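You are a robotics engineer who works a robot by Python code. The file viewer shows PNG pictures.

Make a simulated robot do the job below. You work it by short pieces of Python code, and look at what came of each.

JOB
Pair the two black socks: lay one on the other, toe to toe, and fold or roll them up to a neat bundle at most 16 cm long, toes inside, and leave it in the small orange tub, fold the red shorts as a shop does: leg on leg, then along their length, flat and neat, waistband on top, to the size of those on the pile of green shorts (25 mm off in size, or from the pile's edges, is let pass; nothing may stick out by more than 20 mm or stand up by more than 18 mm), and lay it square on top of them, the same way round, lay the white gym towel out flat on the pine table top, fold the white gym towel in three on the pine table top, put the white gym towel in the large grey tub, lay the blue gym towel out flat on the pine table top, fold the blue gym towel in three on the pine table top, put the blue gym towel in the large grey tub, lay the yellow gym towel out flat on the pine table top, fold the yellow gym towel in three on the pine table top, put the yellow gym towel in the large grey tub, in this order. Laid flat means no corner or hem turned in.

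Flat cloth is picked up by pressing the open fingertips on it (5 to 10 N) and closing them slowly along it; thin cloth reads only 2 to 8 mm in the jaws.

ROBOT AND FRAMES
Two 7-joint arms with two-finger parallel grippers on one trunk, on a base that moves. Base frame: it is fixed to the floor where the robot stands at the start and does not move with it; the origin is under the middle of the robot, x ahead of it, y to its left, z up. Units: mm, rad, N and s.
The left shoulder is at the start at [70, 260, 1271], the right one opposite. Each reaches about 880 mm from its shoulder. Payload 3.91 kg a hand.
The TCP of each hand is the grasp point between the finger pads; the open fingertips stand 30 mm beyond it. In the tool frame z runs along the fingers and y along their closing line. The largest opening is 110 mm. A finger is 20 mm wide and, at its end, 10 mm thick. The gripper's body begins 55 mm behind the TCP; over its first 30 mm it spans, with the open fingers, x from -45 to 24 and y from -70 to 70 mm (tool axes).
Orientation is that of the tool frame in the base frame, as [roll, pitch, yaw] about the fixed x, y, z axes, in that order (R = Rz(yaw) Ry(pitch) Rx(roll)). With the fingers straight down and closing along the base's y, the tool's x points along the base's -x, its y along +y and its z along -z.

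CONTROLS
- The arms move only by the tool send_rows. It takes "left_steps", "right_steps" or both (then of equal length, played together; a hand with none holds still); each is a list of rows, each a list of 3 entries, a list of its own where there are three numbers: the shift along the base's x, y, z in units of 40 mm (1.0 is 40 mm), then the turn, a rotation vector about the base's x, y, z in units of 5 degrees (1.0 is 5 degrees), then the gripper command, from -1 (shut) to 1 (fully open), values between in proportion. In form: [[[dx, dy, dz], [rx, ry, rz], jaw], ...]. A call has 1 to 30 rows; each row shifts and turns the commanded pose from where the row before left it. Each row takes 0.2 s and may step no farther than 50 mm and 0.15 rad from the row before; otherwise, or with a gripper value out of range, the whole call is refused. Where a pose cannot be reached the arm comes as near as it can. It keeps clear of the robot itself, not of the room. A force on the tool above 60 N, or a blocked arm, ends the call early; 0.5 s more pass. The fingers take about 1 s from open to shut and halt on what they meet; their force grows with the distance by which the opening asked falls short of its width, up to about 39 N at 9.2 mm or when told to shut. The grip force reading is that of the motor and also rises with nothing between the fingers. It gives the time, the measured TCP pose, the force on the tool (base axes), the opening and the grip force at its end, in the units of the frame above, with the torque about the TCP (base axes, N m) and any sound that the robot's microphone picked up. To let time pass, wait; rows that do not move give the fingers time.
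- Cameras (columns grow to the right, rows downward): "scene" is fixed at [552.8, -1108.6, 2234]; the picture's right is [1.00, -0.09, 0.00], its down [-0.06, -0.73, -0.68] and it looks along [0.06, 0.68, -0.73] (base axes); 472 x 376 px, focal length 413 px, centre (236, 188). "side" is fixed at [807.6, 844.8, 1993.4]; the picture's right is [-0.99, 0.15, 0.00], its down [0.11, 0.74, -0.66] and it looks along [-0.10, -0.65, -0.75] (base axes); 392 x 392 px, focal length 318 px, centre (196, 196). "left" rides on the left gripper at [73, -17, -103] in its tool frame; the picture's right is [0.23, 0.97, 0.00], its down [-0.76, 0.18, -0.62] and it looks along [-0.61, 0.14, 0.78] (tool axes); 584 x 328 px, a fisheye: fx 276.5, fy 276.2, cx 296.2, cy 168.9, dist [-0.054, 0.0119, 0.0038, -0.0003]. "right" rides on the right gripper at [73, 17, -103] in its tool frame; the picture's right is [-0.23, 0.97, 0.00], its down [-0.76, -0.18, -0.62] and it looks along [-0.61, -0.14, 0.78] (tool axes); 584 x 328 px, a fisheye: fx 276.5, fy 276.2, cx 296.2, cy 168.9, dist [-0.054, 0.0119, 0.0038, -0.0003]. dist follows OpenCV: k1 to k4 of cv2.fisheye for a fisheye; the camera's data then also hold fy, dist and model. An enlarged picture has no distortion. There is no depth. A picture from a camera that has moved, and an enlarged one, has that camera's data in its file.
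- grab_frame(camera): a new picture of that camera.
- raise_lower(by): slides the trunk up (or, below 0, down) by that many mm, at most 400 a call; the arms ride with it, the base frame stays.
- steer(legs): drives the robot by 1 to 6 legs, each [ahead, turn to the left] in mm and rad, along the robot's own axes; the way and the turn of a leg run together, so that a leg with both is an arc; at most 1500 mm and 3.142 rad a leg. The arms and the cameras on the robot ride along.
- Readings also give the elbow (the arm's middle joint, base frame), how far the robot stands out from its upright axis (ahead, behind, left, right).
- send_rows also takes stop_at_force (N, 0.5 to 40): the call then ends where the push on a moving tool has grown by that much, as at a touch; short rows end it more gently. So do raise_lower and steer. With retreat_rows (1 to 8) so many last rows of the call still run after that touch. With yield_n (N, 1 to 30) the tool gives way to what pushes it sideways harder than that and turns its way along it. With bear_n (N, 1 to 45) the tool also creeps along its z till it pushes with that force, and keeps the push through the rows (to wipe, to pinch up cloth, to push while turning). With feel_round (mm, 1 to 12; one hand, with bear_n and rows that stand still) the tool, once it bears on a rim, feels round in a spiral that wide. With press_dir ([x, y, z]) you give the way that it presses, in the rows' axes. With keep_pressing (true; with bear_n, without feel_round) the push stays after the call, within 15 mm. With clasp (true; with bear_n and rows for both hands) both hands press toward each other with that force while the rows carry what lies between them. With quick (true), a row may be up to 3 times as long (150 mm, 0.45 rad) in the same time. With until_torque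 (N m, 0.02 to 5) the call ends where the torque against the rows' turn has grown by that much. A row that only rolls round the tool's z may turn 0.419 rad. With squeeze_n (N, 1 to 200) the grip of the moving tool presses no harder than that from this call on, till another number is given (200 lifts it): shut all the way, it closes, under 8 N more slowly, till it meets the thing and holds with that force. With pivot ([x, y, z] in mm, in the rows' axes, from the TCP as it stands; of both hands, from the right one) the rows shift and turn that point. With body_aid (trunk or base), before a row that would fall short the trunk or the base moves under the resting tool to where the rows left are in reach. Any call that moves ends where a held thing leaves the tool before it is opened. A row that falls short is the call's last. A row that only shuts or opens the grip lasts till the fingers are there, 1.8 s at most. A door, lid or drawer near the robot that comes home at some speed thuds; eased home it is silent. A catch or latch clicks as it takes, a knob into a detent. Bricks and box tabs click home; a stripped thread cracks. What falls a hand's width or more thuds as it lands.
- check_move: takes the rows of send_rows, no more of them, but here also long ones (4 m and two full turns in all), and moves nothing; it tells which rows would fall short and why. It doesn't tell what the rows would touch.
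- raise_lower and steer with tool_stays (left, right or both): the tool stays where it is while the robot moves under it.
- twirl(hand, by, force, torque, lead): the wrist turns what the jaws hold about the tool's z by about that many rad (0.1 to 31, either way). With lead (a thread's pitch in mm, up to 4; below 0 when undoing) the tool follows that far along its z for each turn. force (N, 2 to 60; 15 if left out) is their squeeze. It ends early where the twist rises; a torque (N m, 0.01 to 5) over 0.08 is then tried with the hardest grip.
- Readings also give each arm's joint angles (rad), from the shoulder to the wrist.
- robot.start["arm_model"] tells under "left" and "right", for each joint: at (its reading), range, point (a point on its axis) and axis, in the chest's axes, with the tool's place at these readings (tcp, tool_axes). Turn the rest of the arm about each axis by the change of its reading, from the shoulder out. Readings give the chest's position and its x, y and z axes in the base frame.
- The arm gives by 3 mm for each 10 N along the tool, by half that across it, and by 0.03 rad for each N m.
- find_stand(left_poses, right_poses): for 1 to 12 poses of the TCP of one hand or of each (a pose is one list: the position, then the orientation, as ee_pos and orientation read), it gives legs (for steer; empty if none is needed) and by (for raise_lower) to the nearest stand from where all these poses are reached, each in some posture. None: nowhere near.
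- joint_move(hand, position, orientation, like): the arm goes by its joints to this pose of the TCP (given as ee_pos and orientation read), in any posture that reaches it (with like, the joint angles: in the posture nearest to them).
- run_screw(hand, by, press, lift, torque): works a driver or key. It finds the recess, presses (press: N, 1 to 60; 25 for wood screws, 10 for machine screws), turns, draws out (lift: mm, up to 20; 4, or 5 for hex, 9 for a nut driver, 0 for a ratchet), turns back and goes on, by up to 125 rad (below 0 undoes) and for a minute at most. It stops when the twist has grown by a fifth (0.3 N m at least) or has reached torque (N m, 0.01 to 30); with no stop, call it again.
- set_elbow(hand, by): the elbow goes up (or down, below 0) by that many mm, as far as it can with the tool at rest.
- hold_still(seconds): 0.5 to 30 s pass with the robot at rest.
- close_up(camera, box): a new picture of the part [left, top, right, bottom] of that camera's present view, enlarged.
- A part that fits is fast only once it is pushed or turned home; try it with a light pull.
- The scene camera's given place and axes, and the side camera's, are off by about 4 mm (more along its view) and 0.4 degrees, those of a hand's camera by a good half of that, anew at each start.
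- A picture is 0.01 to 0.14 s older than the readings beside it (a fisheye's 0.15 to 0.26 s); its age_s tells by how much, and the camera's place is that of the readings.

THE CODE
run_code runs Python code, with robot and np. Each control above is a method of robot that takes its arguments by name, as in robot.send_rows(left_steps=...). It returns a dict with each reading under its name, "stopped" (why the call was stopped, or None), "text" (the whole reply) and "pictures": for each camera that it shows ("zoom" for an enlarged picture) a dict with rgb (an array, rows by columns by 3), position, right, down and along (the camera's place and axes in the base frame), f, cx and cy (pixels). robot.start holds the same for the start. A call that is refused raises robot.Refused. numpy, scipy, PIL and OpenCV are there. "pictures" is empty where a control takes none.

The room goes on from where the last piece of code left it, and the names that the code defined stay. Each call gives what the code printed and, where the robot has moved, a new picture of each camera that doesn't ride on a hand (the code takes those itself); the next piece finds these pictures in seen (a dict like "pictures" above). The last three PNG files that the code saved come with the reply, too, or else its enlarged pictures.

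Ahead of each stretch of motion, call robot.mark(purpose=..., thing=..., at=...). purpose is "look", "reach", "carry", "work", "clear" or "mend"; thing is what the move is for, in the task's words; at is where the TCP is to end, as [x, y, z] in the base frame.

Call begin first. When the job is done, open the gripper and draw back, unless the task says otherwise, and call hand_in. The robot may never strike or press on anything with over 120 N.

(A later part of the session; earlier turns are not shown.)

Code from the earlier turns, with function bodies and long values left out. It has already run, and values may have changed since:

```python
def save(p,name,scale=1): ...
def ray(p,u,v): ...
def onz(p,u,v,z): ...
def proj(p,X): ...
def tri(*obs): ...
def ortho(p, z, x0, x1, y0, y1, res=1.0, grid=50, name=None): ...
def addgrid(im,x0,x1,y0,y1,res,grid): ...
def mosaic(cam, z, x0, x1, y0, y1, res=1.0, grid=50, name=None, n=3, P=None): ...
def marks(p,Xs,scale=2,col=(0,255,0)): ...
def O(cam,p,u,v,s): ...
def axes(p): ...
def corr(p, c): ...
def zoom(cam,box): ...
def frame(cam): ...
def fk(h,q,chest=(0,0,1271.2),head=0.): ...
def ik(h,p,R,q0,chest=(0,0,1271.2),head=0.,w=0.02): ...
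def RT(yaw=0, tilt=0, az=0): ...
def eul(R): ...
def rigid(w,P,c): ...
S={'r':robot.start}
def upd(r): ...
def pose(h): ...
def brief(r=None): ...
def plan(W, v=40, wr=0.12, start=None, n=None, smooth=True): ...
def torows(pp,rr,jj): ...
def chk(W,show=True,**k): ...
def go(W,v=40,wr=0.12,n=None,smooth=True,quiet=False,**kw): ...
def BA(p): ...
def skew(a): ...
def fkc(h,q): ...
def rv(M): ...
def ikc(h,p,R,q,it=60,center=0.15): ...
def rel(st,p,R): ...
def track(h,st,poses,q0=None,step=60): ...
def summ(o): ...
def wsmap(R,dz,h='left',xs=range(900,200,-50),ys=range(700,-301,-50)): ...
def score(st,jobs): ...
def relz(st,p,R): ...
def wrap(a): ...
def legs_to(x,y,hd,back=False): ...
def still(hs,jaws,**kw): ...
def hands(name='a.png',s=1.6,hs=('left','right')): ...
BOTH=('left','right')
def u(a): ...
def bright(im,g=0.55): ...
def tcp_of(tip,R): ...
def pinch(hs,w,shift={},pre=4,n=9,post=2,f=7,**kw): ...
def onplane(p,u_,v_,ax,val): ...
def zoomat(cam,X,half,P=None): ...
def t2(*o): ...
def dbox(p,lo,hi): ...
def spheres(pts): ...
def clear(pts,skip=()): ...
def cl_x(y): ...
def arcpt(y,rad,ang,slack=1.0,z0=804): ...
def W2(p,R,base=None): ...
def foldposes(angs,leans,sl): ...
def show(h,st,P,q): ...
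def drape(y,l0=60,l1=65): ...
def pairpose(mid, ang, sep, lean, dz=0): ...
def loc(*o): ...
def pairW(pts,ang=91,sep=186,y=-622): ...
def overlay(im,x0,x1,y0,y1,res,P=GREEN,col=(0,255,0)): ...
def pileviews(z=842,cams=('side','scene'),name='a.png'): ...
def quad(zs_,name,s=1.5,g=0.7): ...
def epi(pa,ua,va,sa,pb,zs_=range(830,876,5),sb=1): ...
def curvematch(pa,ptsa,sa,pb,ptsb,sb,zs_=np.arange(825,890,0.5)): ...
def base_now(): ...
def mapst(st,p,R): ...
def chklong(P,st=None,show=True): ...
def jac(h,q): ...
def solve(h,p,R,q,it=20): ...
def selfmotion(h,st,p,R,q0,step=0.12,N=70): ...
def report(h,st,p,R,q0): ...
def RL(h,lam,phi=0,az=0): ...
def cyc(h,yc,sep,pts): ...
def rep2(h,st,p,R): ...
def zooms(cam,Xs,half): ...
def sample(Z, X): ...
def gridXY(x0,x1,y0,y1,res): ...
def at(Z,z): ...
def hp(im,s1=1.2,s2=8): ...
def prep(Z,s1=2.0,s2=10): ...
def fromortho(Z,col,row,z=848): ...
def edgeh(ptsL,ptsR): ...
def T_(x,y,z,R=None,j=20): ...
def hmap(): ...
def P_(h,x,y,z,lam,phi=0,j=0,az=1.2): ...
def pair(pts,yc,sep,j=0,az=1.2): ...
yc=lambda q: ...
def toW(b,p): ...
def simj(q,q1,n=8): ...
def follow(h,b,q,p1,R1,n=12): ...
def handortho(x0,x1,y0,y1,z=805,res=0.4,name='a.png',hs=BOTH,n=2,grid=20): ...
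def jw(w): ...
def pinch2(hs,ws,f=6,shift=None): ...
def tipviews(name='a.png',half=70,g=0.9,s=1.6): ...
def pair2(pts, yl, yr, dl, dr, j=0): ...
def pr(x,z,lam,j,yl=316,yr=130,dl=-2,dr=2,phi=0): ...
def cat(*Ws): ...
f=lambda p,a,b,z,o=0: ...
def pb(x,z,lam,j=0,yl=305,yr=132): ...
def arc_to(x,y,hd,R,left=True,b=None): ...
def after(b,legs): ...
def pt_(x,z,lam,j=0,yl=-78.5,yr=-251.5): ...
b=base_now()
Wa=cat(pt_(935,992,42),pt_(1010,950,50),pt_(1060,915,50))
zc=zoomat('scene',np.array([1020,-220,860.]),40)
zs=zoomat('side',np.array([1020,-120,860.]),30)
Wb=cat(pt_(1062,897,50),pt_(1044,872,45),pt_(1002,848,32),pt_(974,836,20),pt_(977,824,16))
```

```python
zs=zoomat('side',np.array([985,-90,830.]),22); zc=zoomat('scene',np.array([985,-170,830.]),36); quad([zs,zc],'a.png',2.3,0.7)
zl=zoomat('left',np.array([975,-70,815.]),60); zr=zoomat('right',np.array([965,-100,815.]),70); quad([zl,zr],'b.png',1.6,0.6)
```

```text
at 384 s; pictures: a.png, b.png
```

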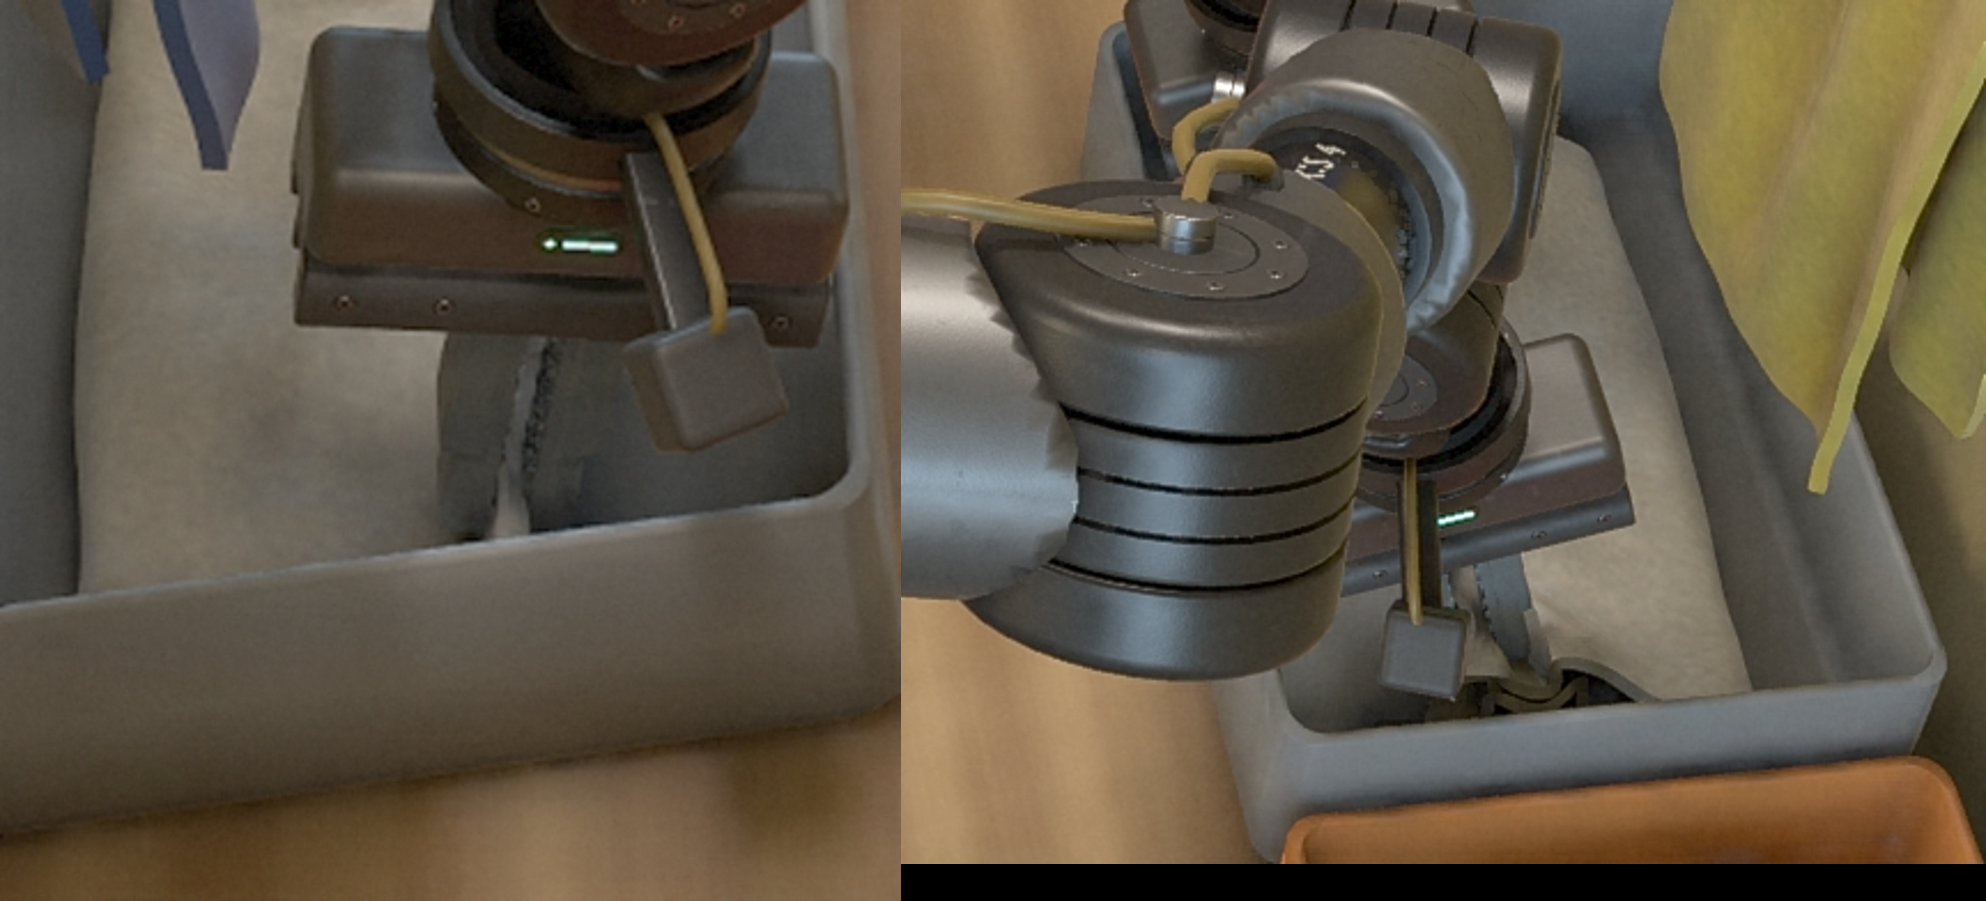

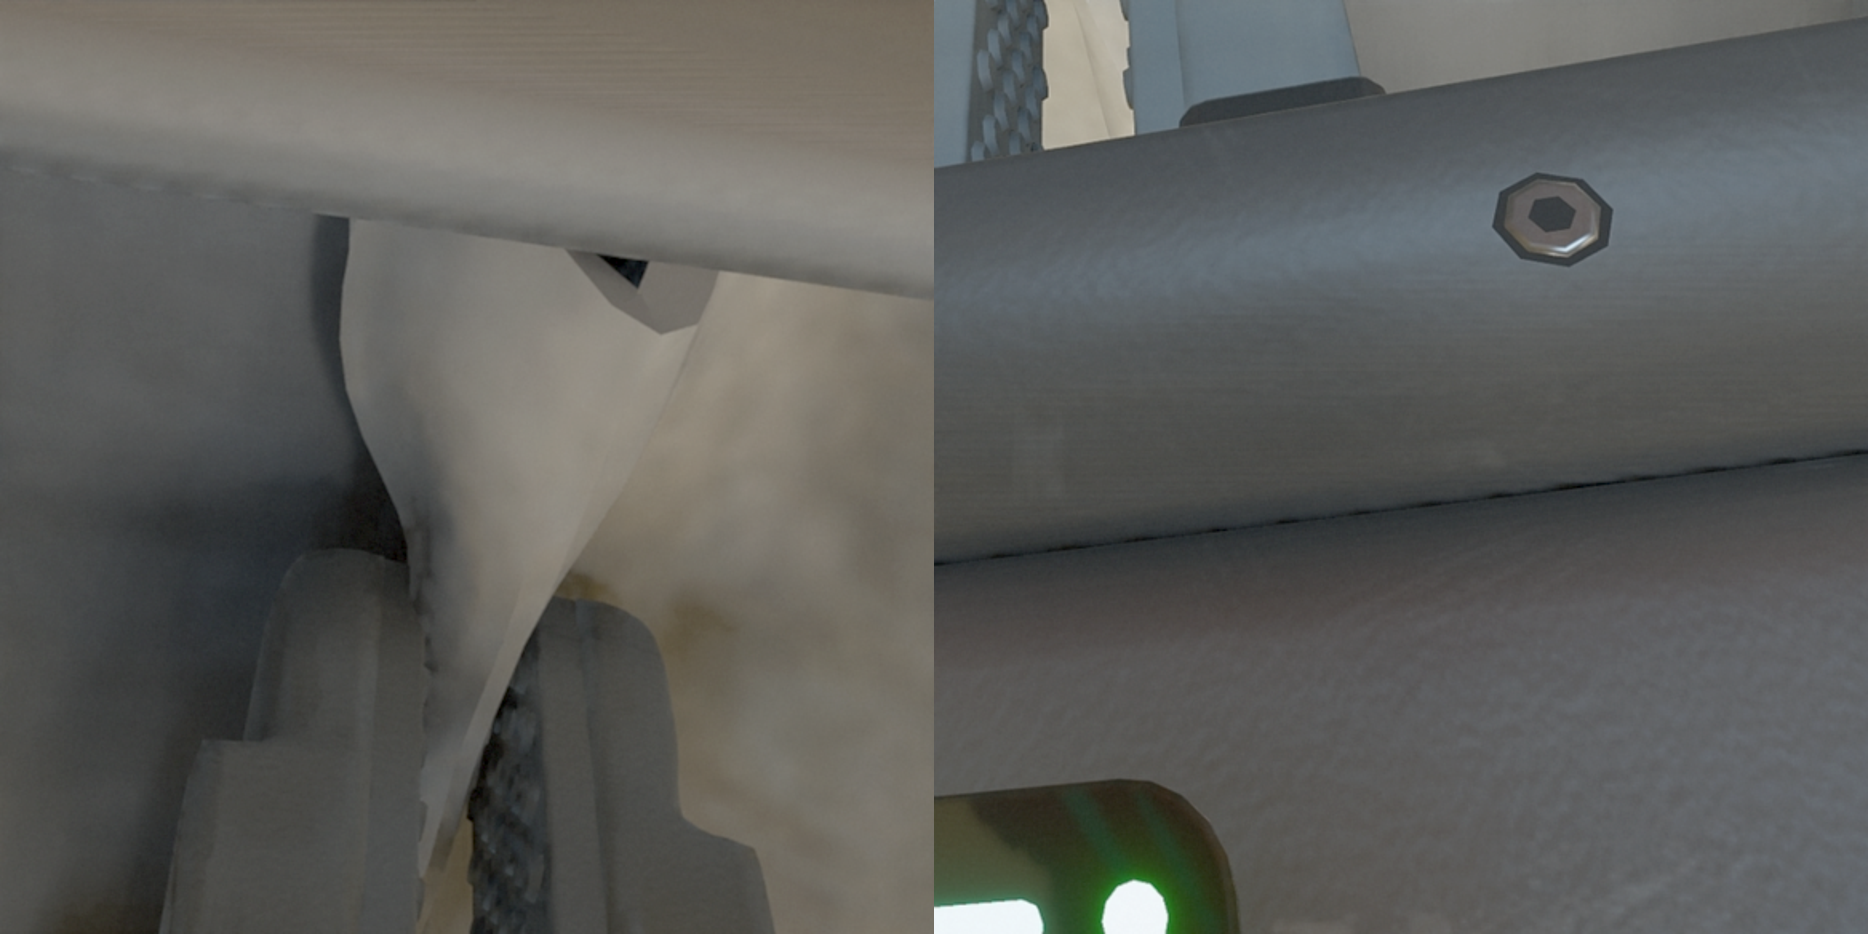

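```python
robot.mark(purpose='mend',thing='white gym towel (free the tucked crease)',at=[975,-78,853])
r=go(cat(pt_(975,868,16)),v=11)
Z=tipviews('a.png',130,0.7)
```

```text
t 385.1 stopped: None | base [341.3, -104.1, 0.037] chest z 1245.9
  left [965.7, -78.4, 896.7] [163.7   0.   91.1] F [0.1, -1.5, 0.2] w 6.5 gf 30.7 elb [777.0, 106.0, 1238.0] q [ 1.58 -0.1  -2.02  1.12 -1.08 -0.07  1.25]
  right [969.2, -251.4, 896.5] [-1.639e+02 -1.000e-01 -8.880e+01] F [0.1, 2.0, -0.2] w 9.4 gf 27.9 elb [792.0, -436.0, 1254.0] q [ 1.63  0.3  -2.06  1.46 -1.01 -0.16  1.18]
  >> left joints allow a turn about the tool's z of: [4.538, -2.094] | right joints allow a turn about the tool's z of: [2.094, -4.363] | stops so far: 2
  off: {'left': [0.8, 0.3, -0.1], 'right': [0.7, 0.3, -0.3]} 4 rows
at 385 s; pictures: scene, side, a.png
```

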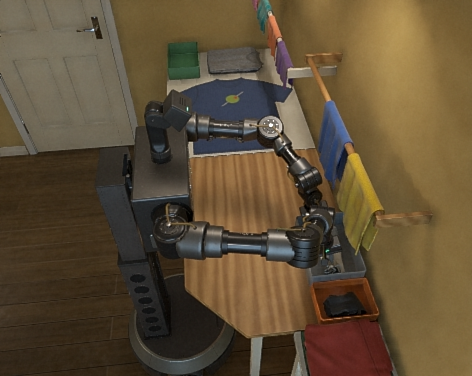

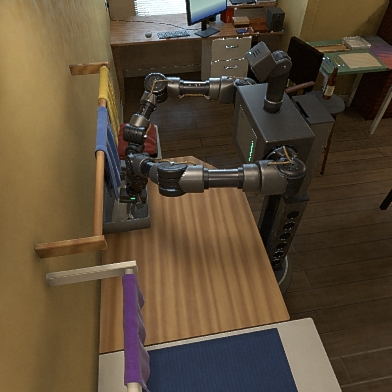

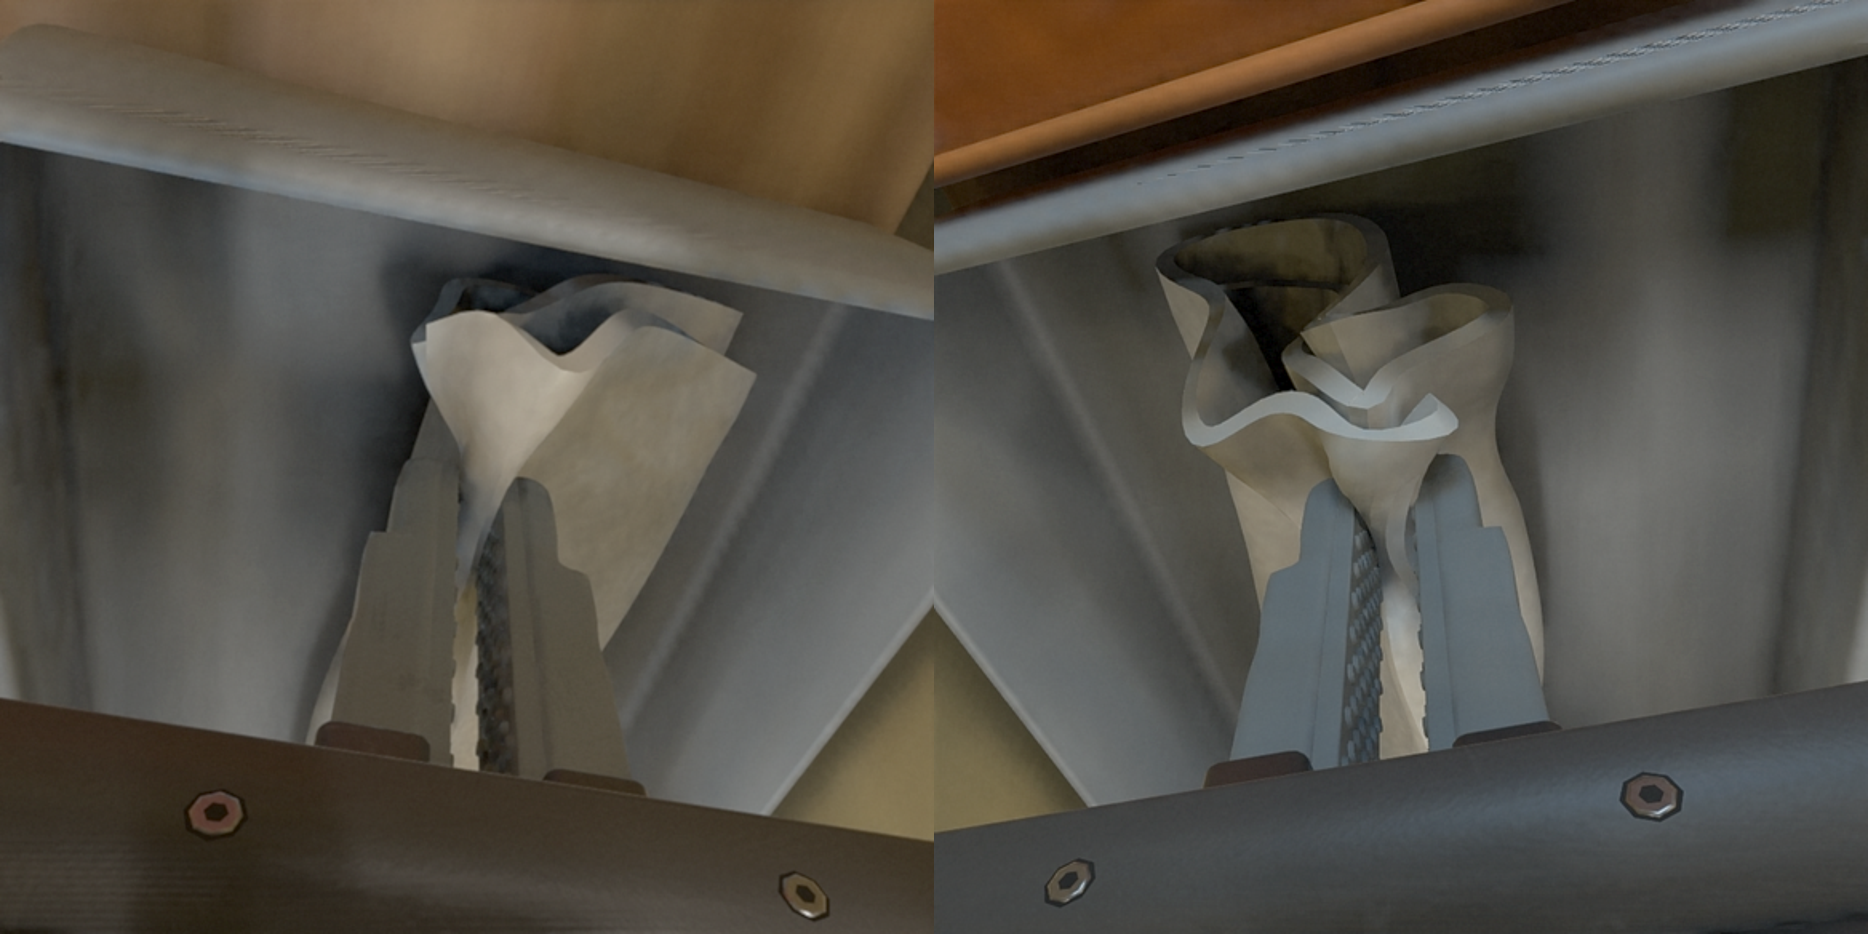

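```python
zl=zoomat('left',np.array([990,-42,835.]),55); zs=zoomat('side',np.array([990,-60,850.]),18); quad([zl,zs],'a.png',1.9,0.55)
```

```text
at 385 s; pictures: a.png
```

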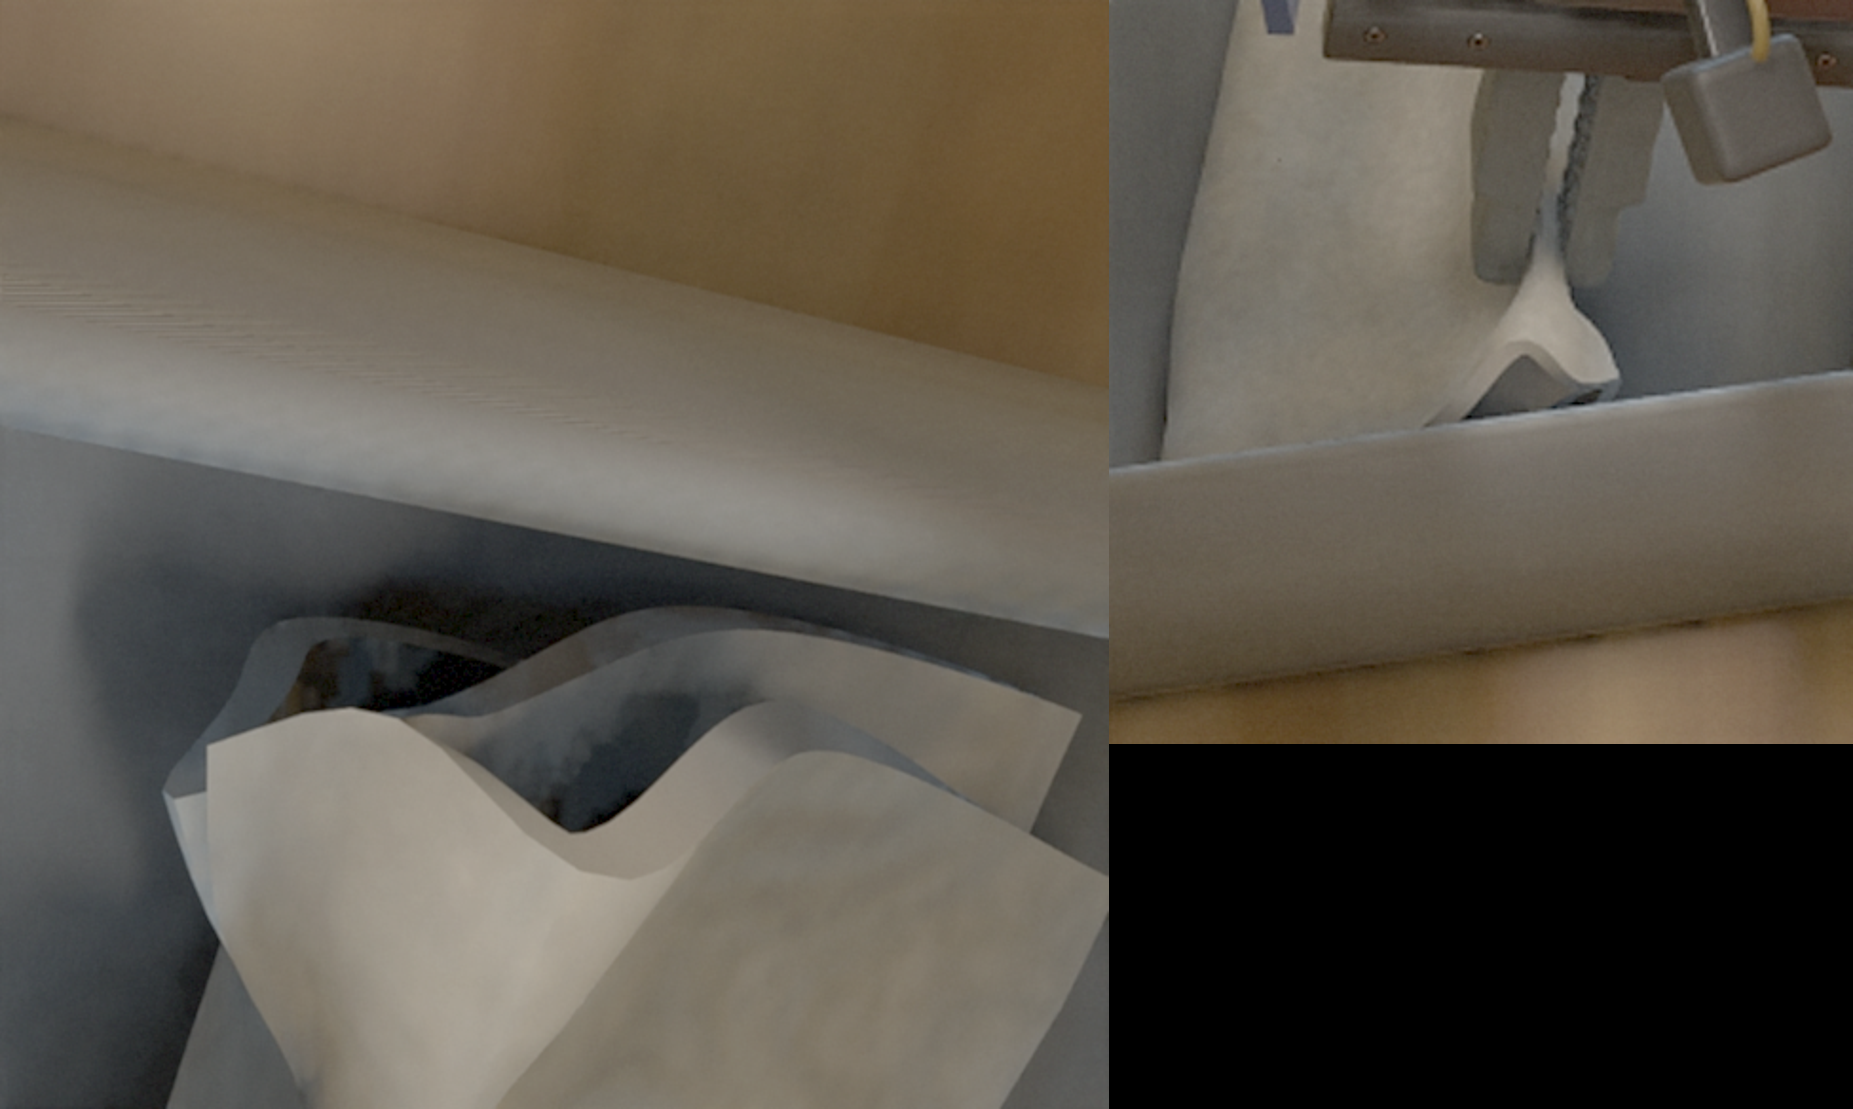

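```python
r=go(cat(pt_(1000,842,16),pt_(1004,832,16)),v=9)
Z=tipviews('a.png',130,0.7)
```

```text
t 386.8 stopped: None | base [341.3, -104.1, 0.037] chest z 1245.6
  left [993.6, -78.8, 861.1] [164.3   0.   91.6] F [0.0, -1.8, 1.5] w 6.5 gf 30.6 elb [769.0, 76.0, 1204.0] q [ 1.5  -0.18 -2.08  0.84 -1.01  0.02  1.11]
  right [996.8, -251.3, 862.0] [-1.639e+02  1.000e-01 -8.890e+01] F [-0.8, 2.0, 3.6] w 9.4 gf 27.7 elb [795.0, -416.0, 1228.0] q [ 1.57  0.25 -2.1   1.27 -0.93 -0.1   1.08]
  >> left joints allow a turn about the tool's z of: [4.363, -4.363] | right joints allow a turn about the tool's z of: [2.269, -4.363] | stops so far: 2
  off: {'left': [-0.3, -0.1, 0.3], 'right': [-0.7, 0.4, 1.2]} 6 rows
at 387 s; pictures: scene, side, a.png
```

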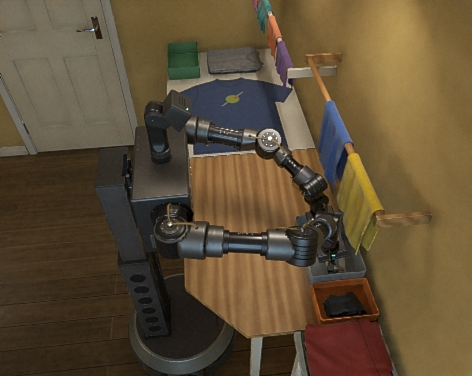

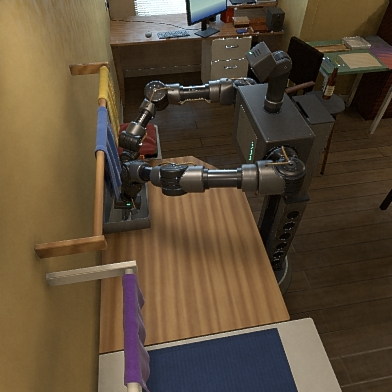

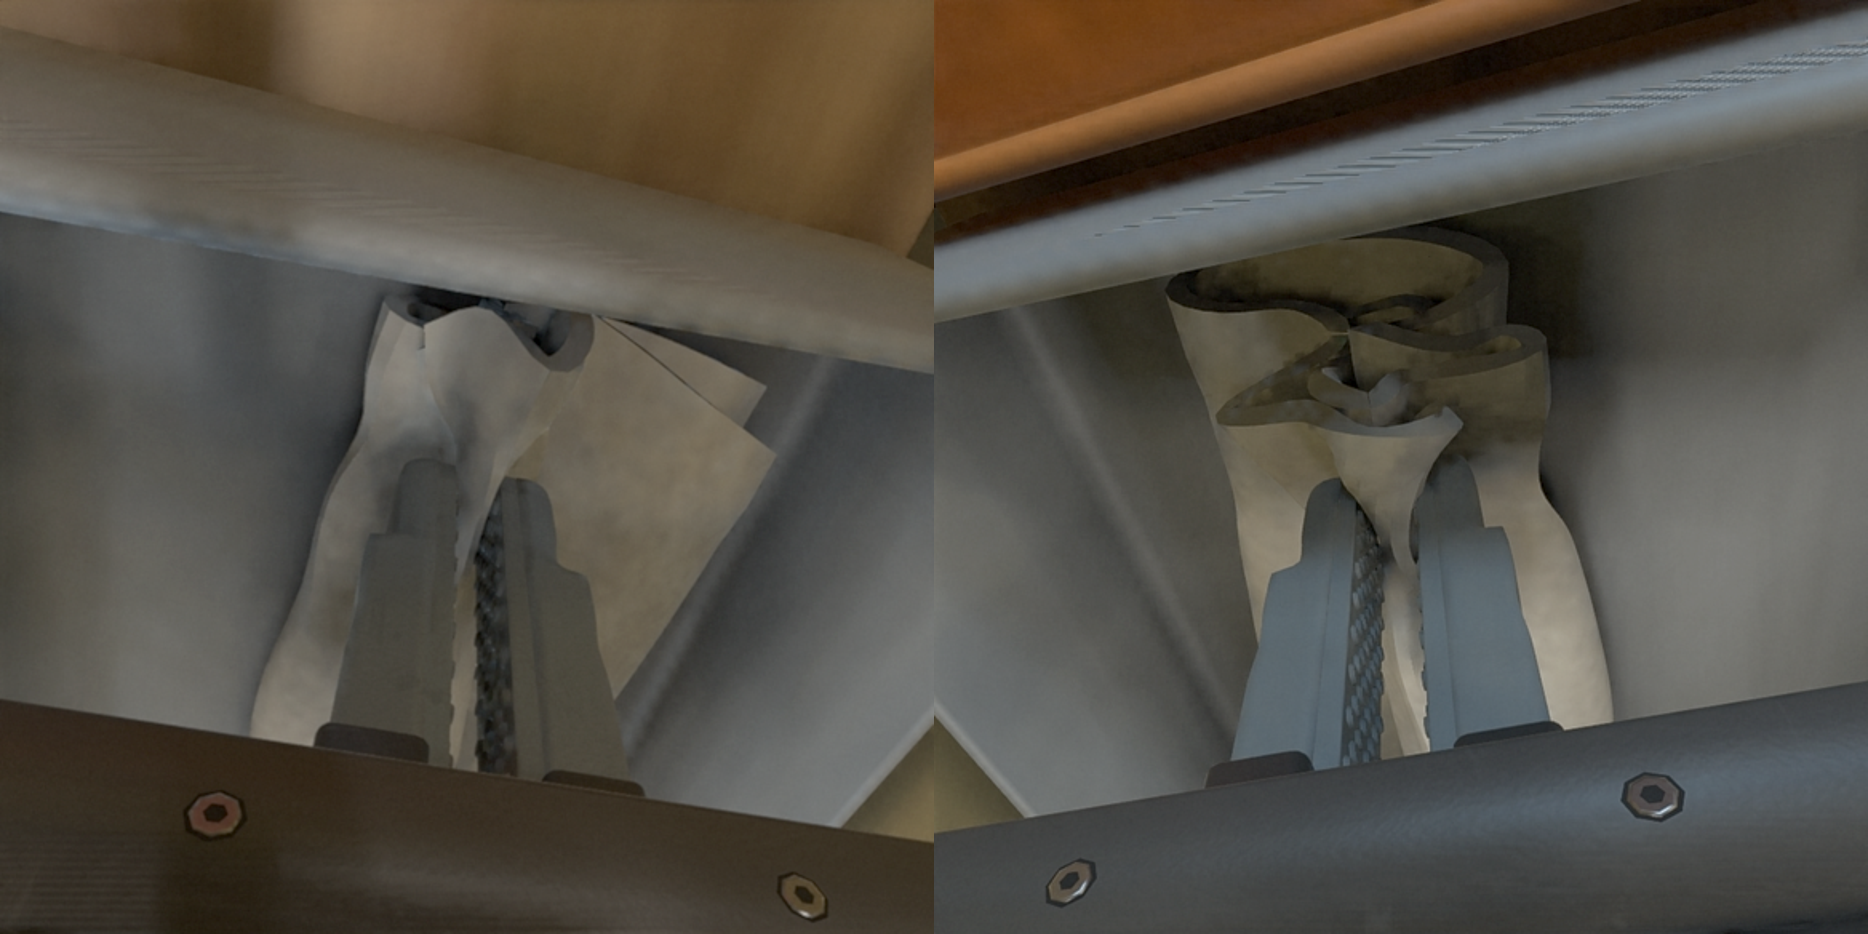

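```python
r=go(cat(pt_(996,839,16),pt_(958,838,15)),v=9)
Z=tipviews('a.png',130,0.7)
```

```text
t 388.6 stopped: None | base [341.3, -104.1, 0.037] chest z 1247.6
  left [948.8, -79.0, 867.1] [ 1.647e+02 -1.000e-01  9.100e+01] F [-0.1, -1.6, 0.4] w 6.5 gf 31.0 elb [776.0, 108.0, 1217.0] q [ 1.52 -0.09 -2.02  1.14 -1.07 -0.12  1.26]
  right [952.2, -252.2, 865.5] [-164.8    0.3  -89. ] F [0.1, 1.9, 0.2] w 9.4 gf 27.7 elb [792.0, -437.0, 1237.0] q [ 1.58  0.31 -2.09  1.48 -0.96 -0.19  1.2 ]
  >> left joints allow a turn about the tool's z of: [4.538, -2.094] | right joints allow a turn about the tool's z of: [2.094, -4.363] | stops so far: 2
  off: {'left': [0.4, -0.3, 0.1], 'right': [0.2, -0.5, -1.5]} 7 rows
at 389 s; pictures: scene, side, a.png
```

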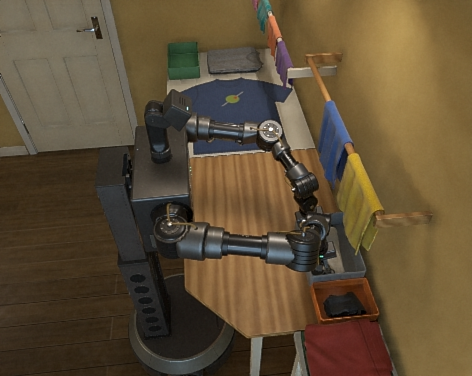

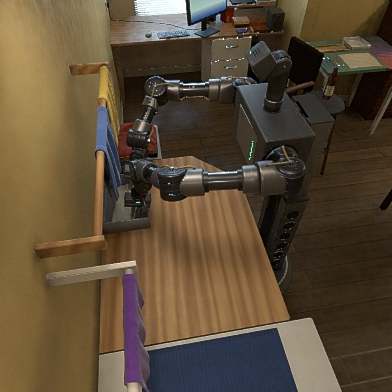

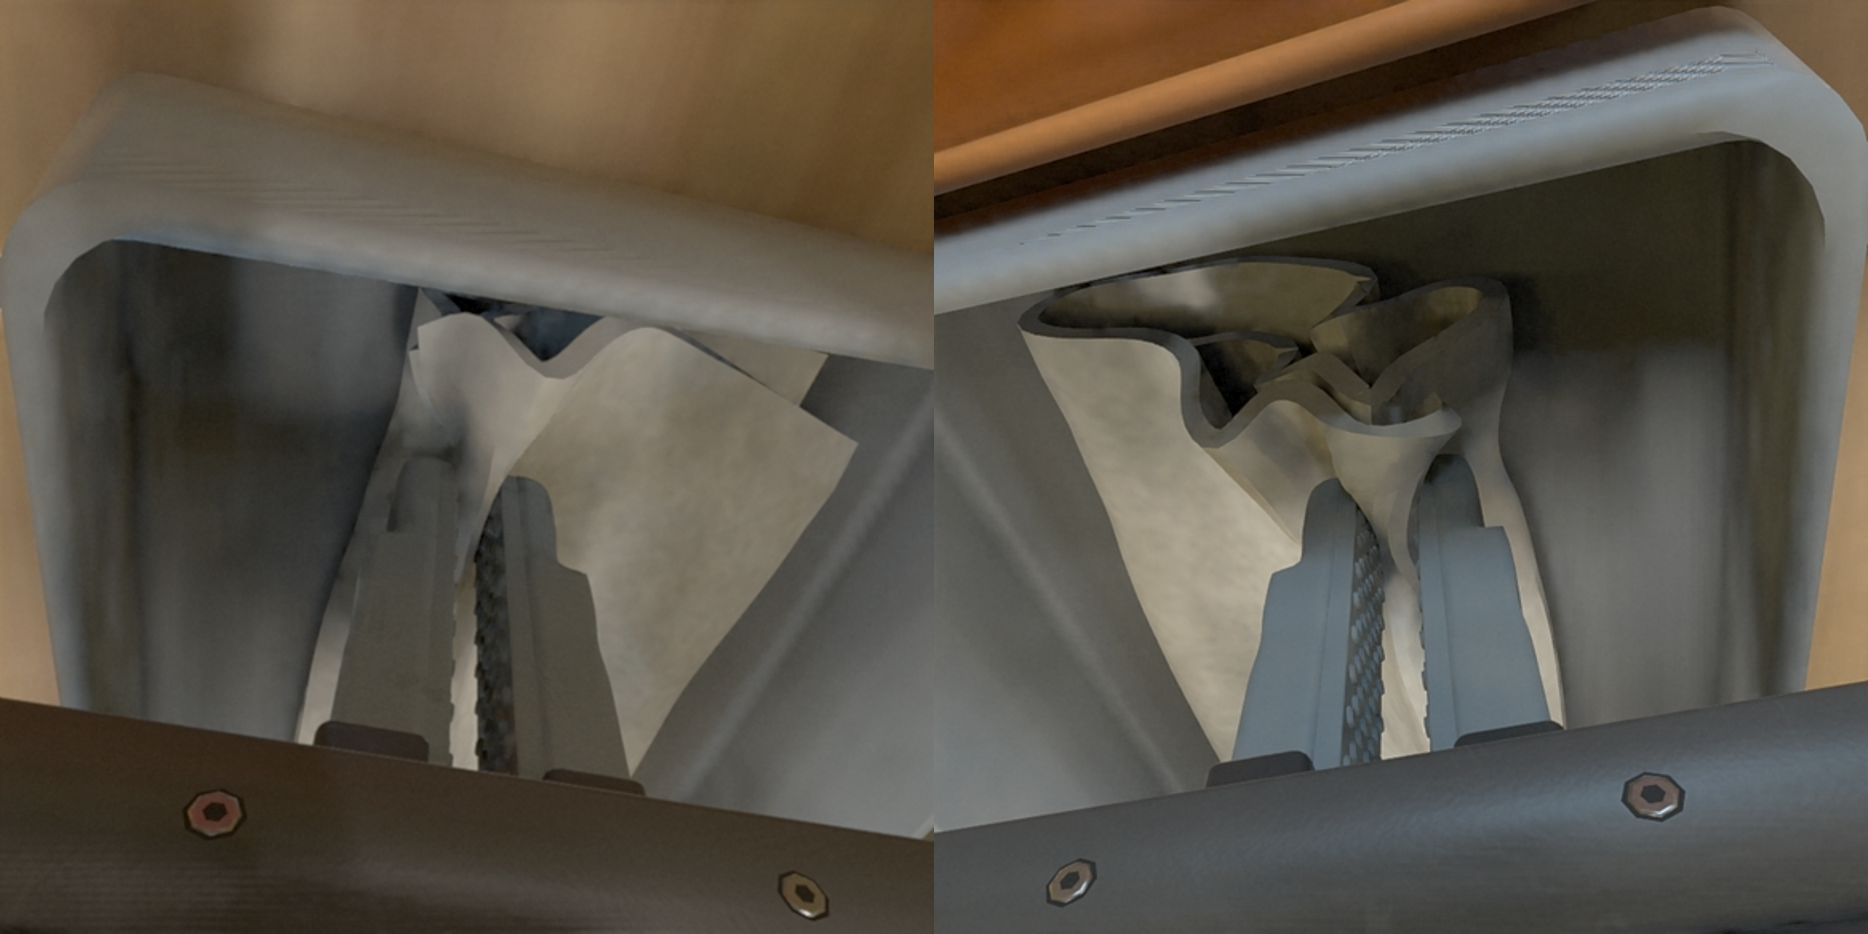

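```python
robot.mark(purpose='clear',thing='white gym towel',at=[935,-78,930])
r=go(cat(pt_(960,834,15,0)),v=9,quiet=True)
r=still(BOTH,[56])
r=go(cat(pt_(962,870,17,56),pt_(955,905,25,56)),v=16)
hands('a.png',1.6)
zc=zoomat('scene',np.array([1000,-190,830.]),42); zs=zoomat('side',np.array([1000,-140,830.]),32); quad([zc,zs],'b.png',2,0.8)
```

```text
t 390.4 stopped: None | base [341.3, -104.1, 0.037] chest z 1247.5
  left [949.8, -78.1, 862.2] [ 1.65e+02 -1.00e-01  9.09e+01] F [0.0, 0.4, 0.1] w 55.4 gf 0.0 elb [776.0, 107.0, 1214.0] q [ 1.52 -0.1  -2.02  1.12 -1.06 -0.11  1.24]
  right [954.4, -252.7, 862.4] [-1.653e+02 -1.000e-01 -8.890e+01] F [0.0, -0.1, 0.4] w 55.6 gf 0.1 elb [792.0, -434.0, 1235.0] q [ 1.58  0.3  -2.09  1.46 -0.96 -0.18  1.19]
  >> left joints allow a turn about the tool's z of: [4.538, -2.094] | right joints allow a turn about the tool's z of: [2.094, -4.363] | stops so far: 2
t 392.1 stopped: None | base [341.3, -104.1, 0.037] chest z 1247.0
  left [941.0, -78.2, 933.1] [155.1   0.2  91.3] F [-0.1, 1.0, 0.4] w 55.4 gf 0.1 elb [779.0, 130.0, 1265.0] q [ 1.65 -0.04 -1.97  1.43 -1.13 -0.3   1.46]
  right [943.6, -250.6, 933.0] [-155.1    0.   -88.7] F [0.2, -0.1, 0.2] w 55.6 gf 0.1 elb [786.0, -457.0, 1283.0] q [ 1.71  0.36 -2.06  1.74 -1.02 -0.37  1.36]
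  >> left joints allow a turn about the tool's z of: [4.712, -1.745] | right joints allow a turn about the tool's z of: [1.745, -4.538] | stops so far: 2
  off: {'left': [0.5, 0.6, 0.9], 'right': [-0.5, 1.2, 0.8]} 6 rows
at 392 s; pictures: scene, side, a.png, b.png
```

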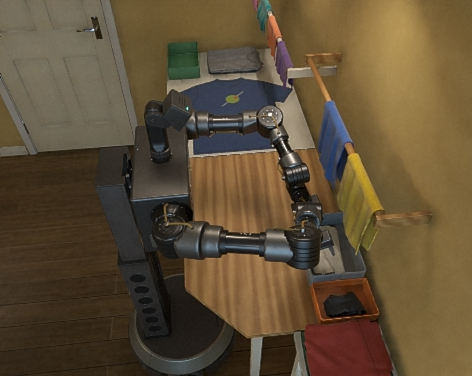

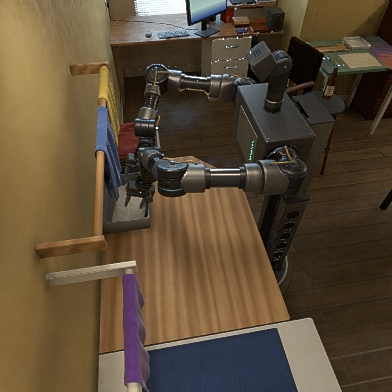

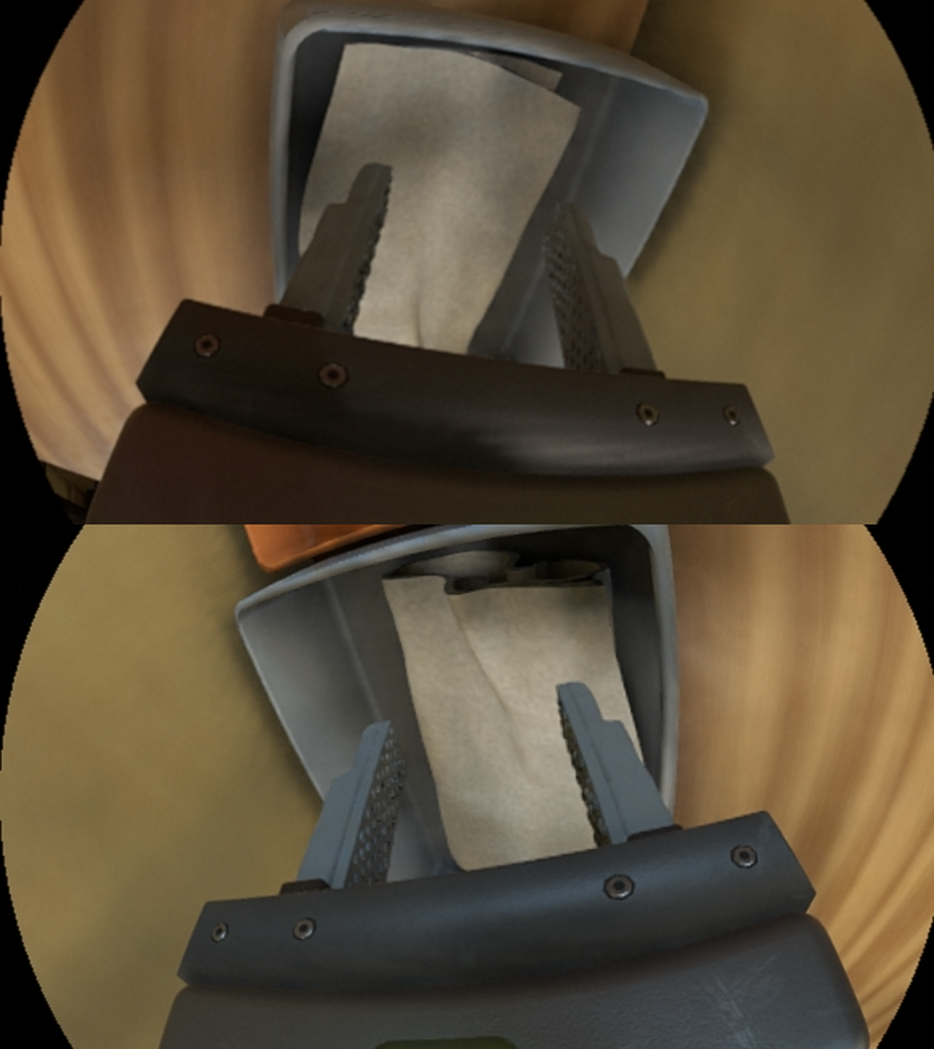

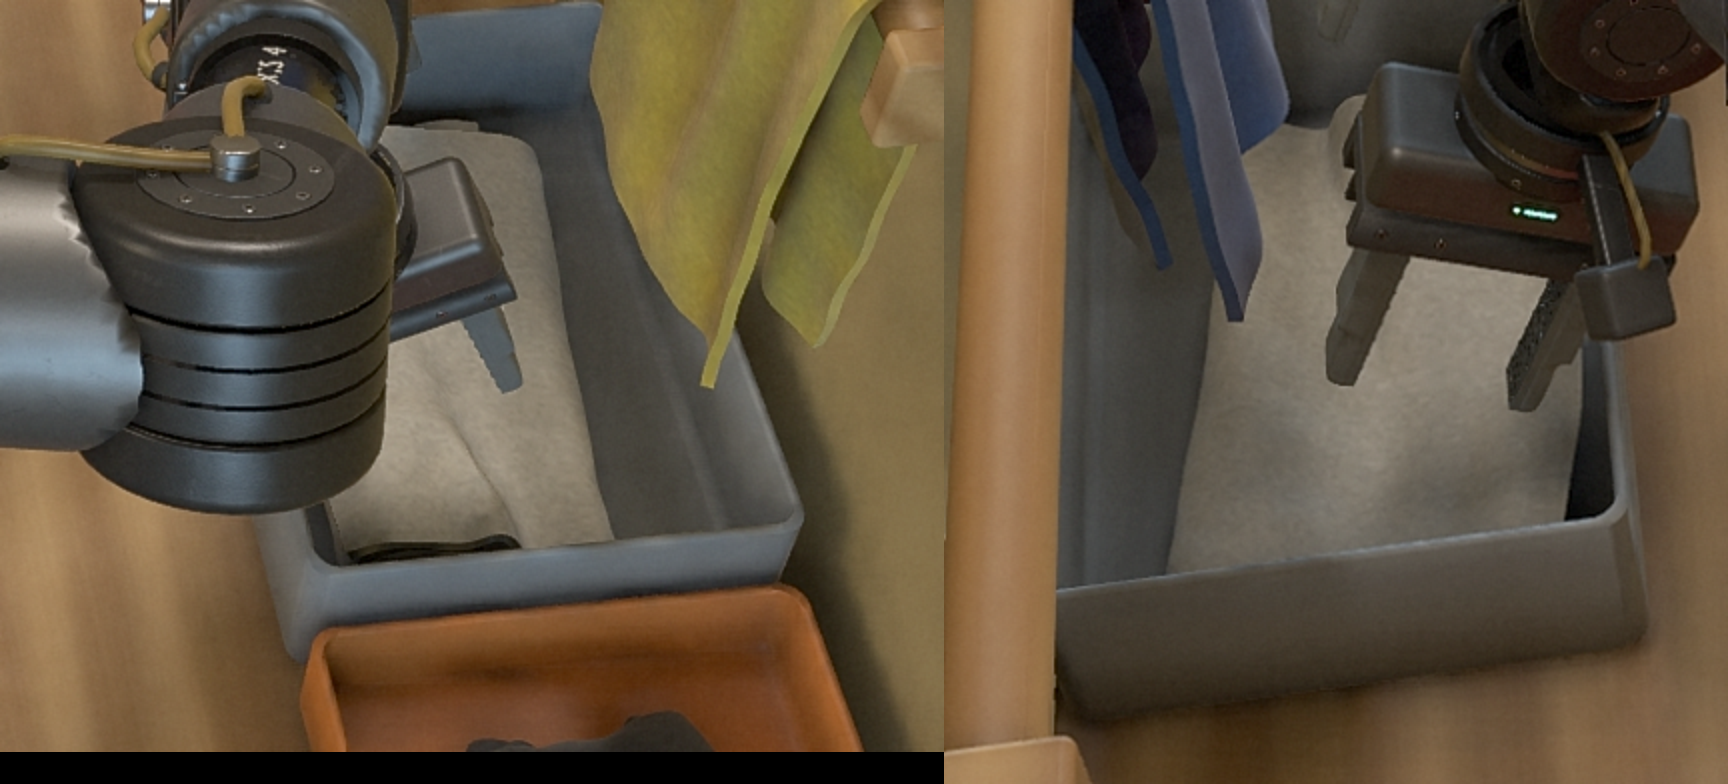

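```python
handortho(885,1110,{'left':-220,'right':-320},{'left':-15,'right':-115},z=822,res=0.35,name='a.png',n=3)
zl=zoomat('left',np.array([975,-45,820.]),100); zr=zoomat('right',np.array([970,-290,820.]),100); quad([zl,zr],'b.png',1.6,0.55)
```

```text
at 392 s; pictures: a.png, b.png
```

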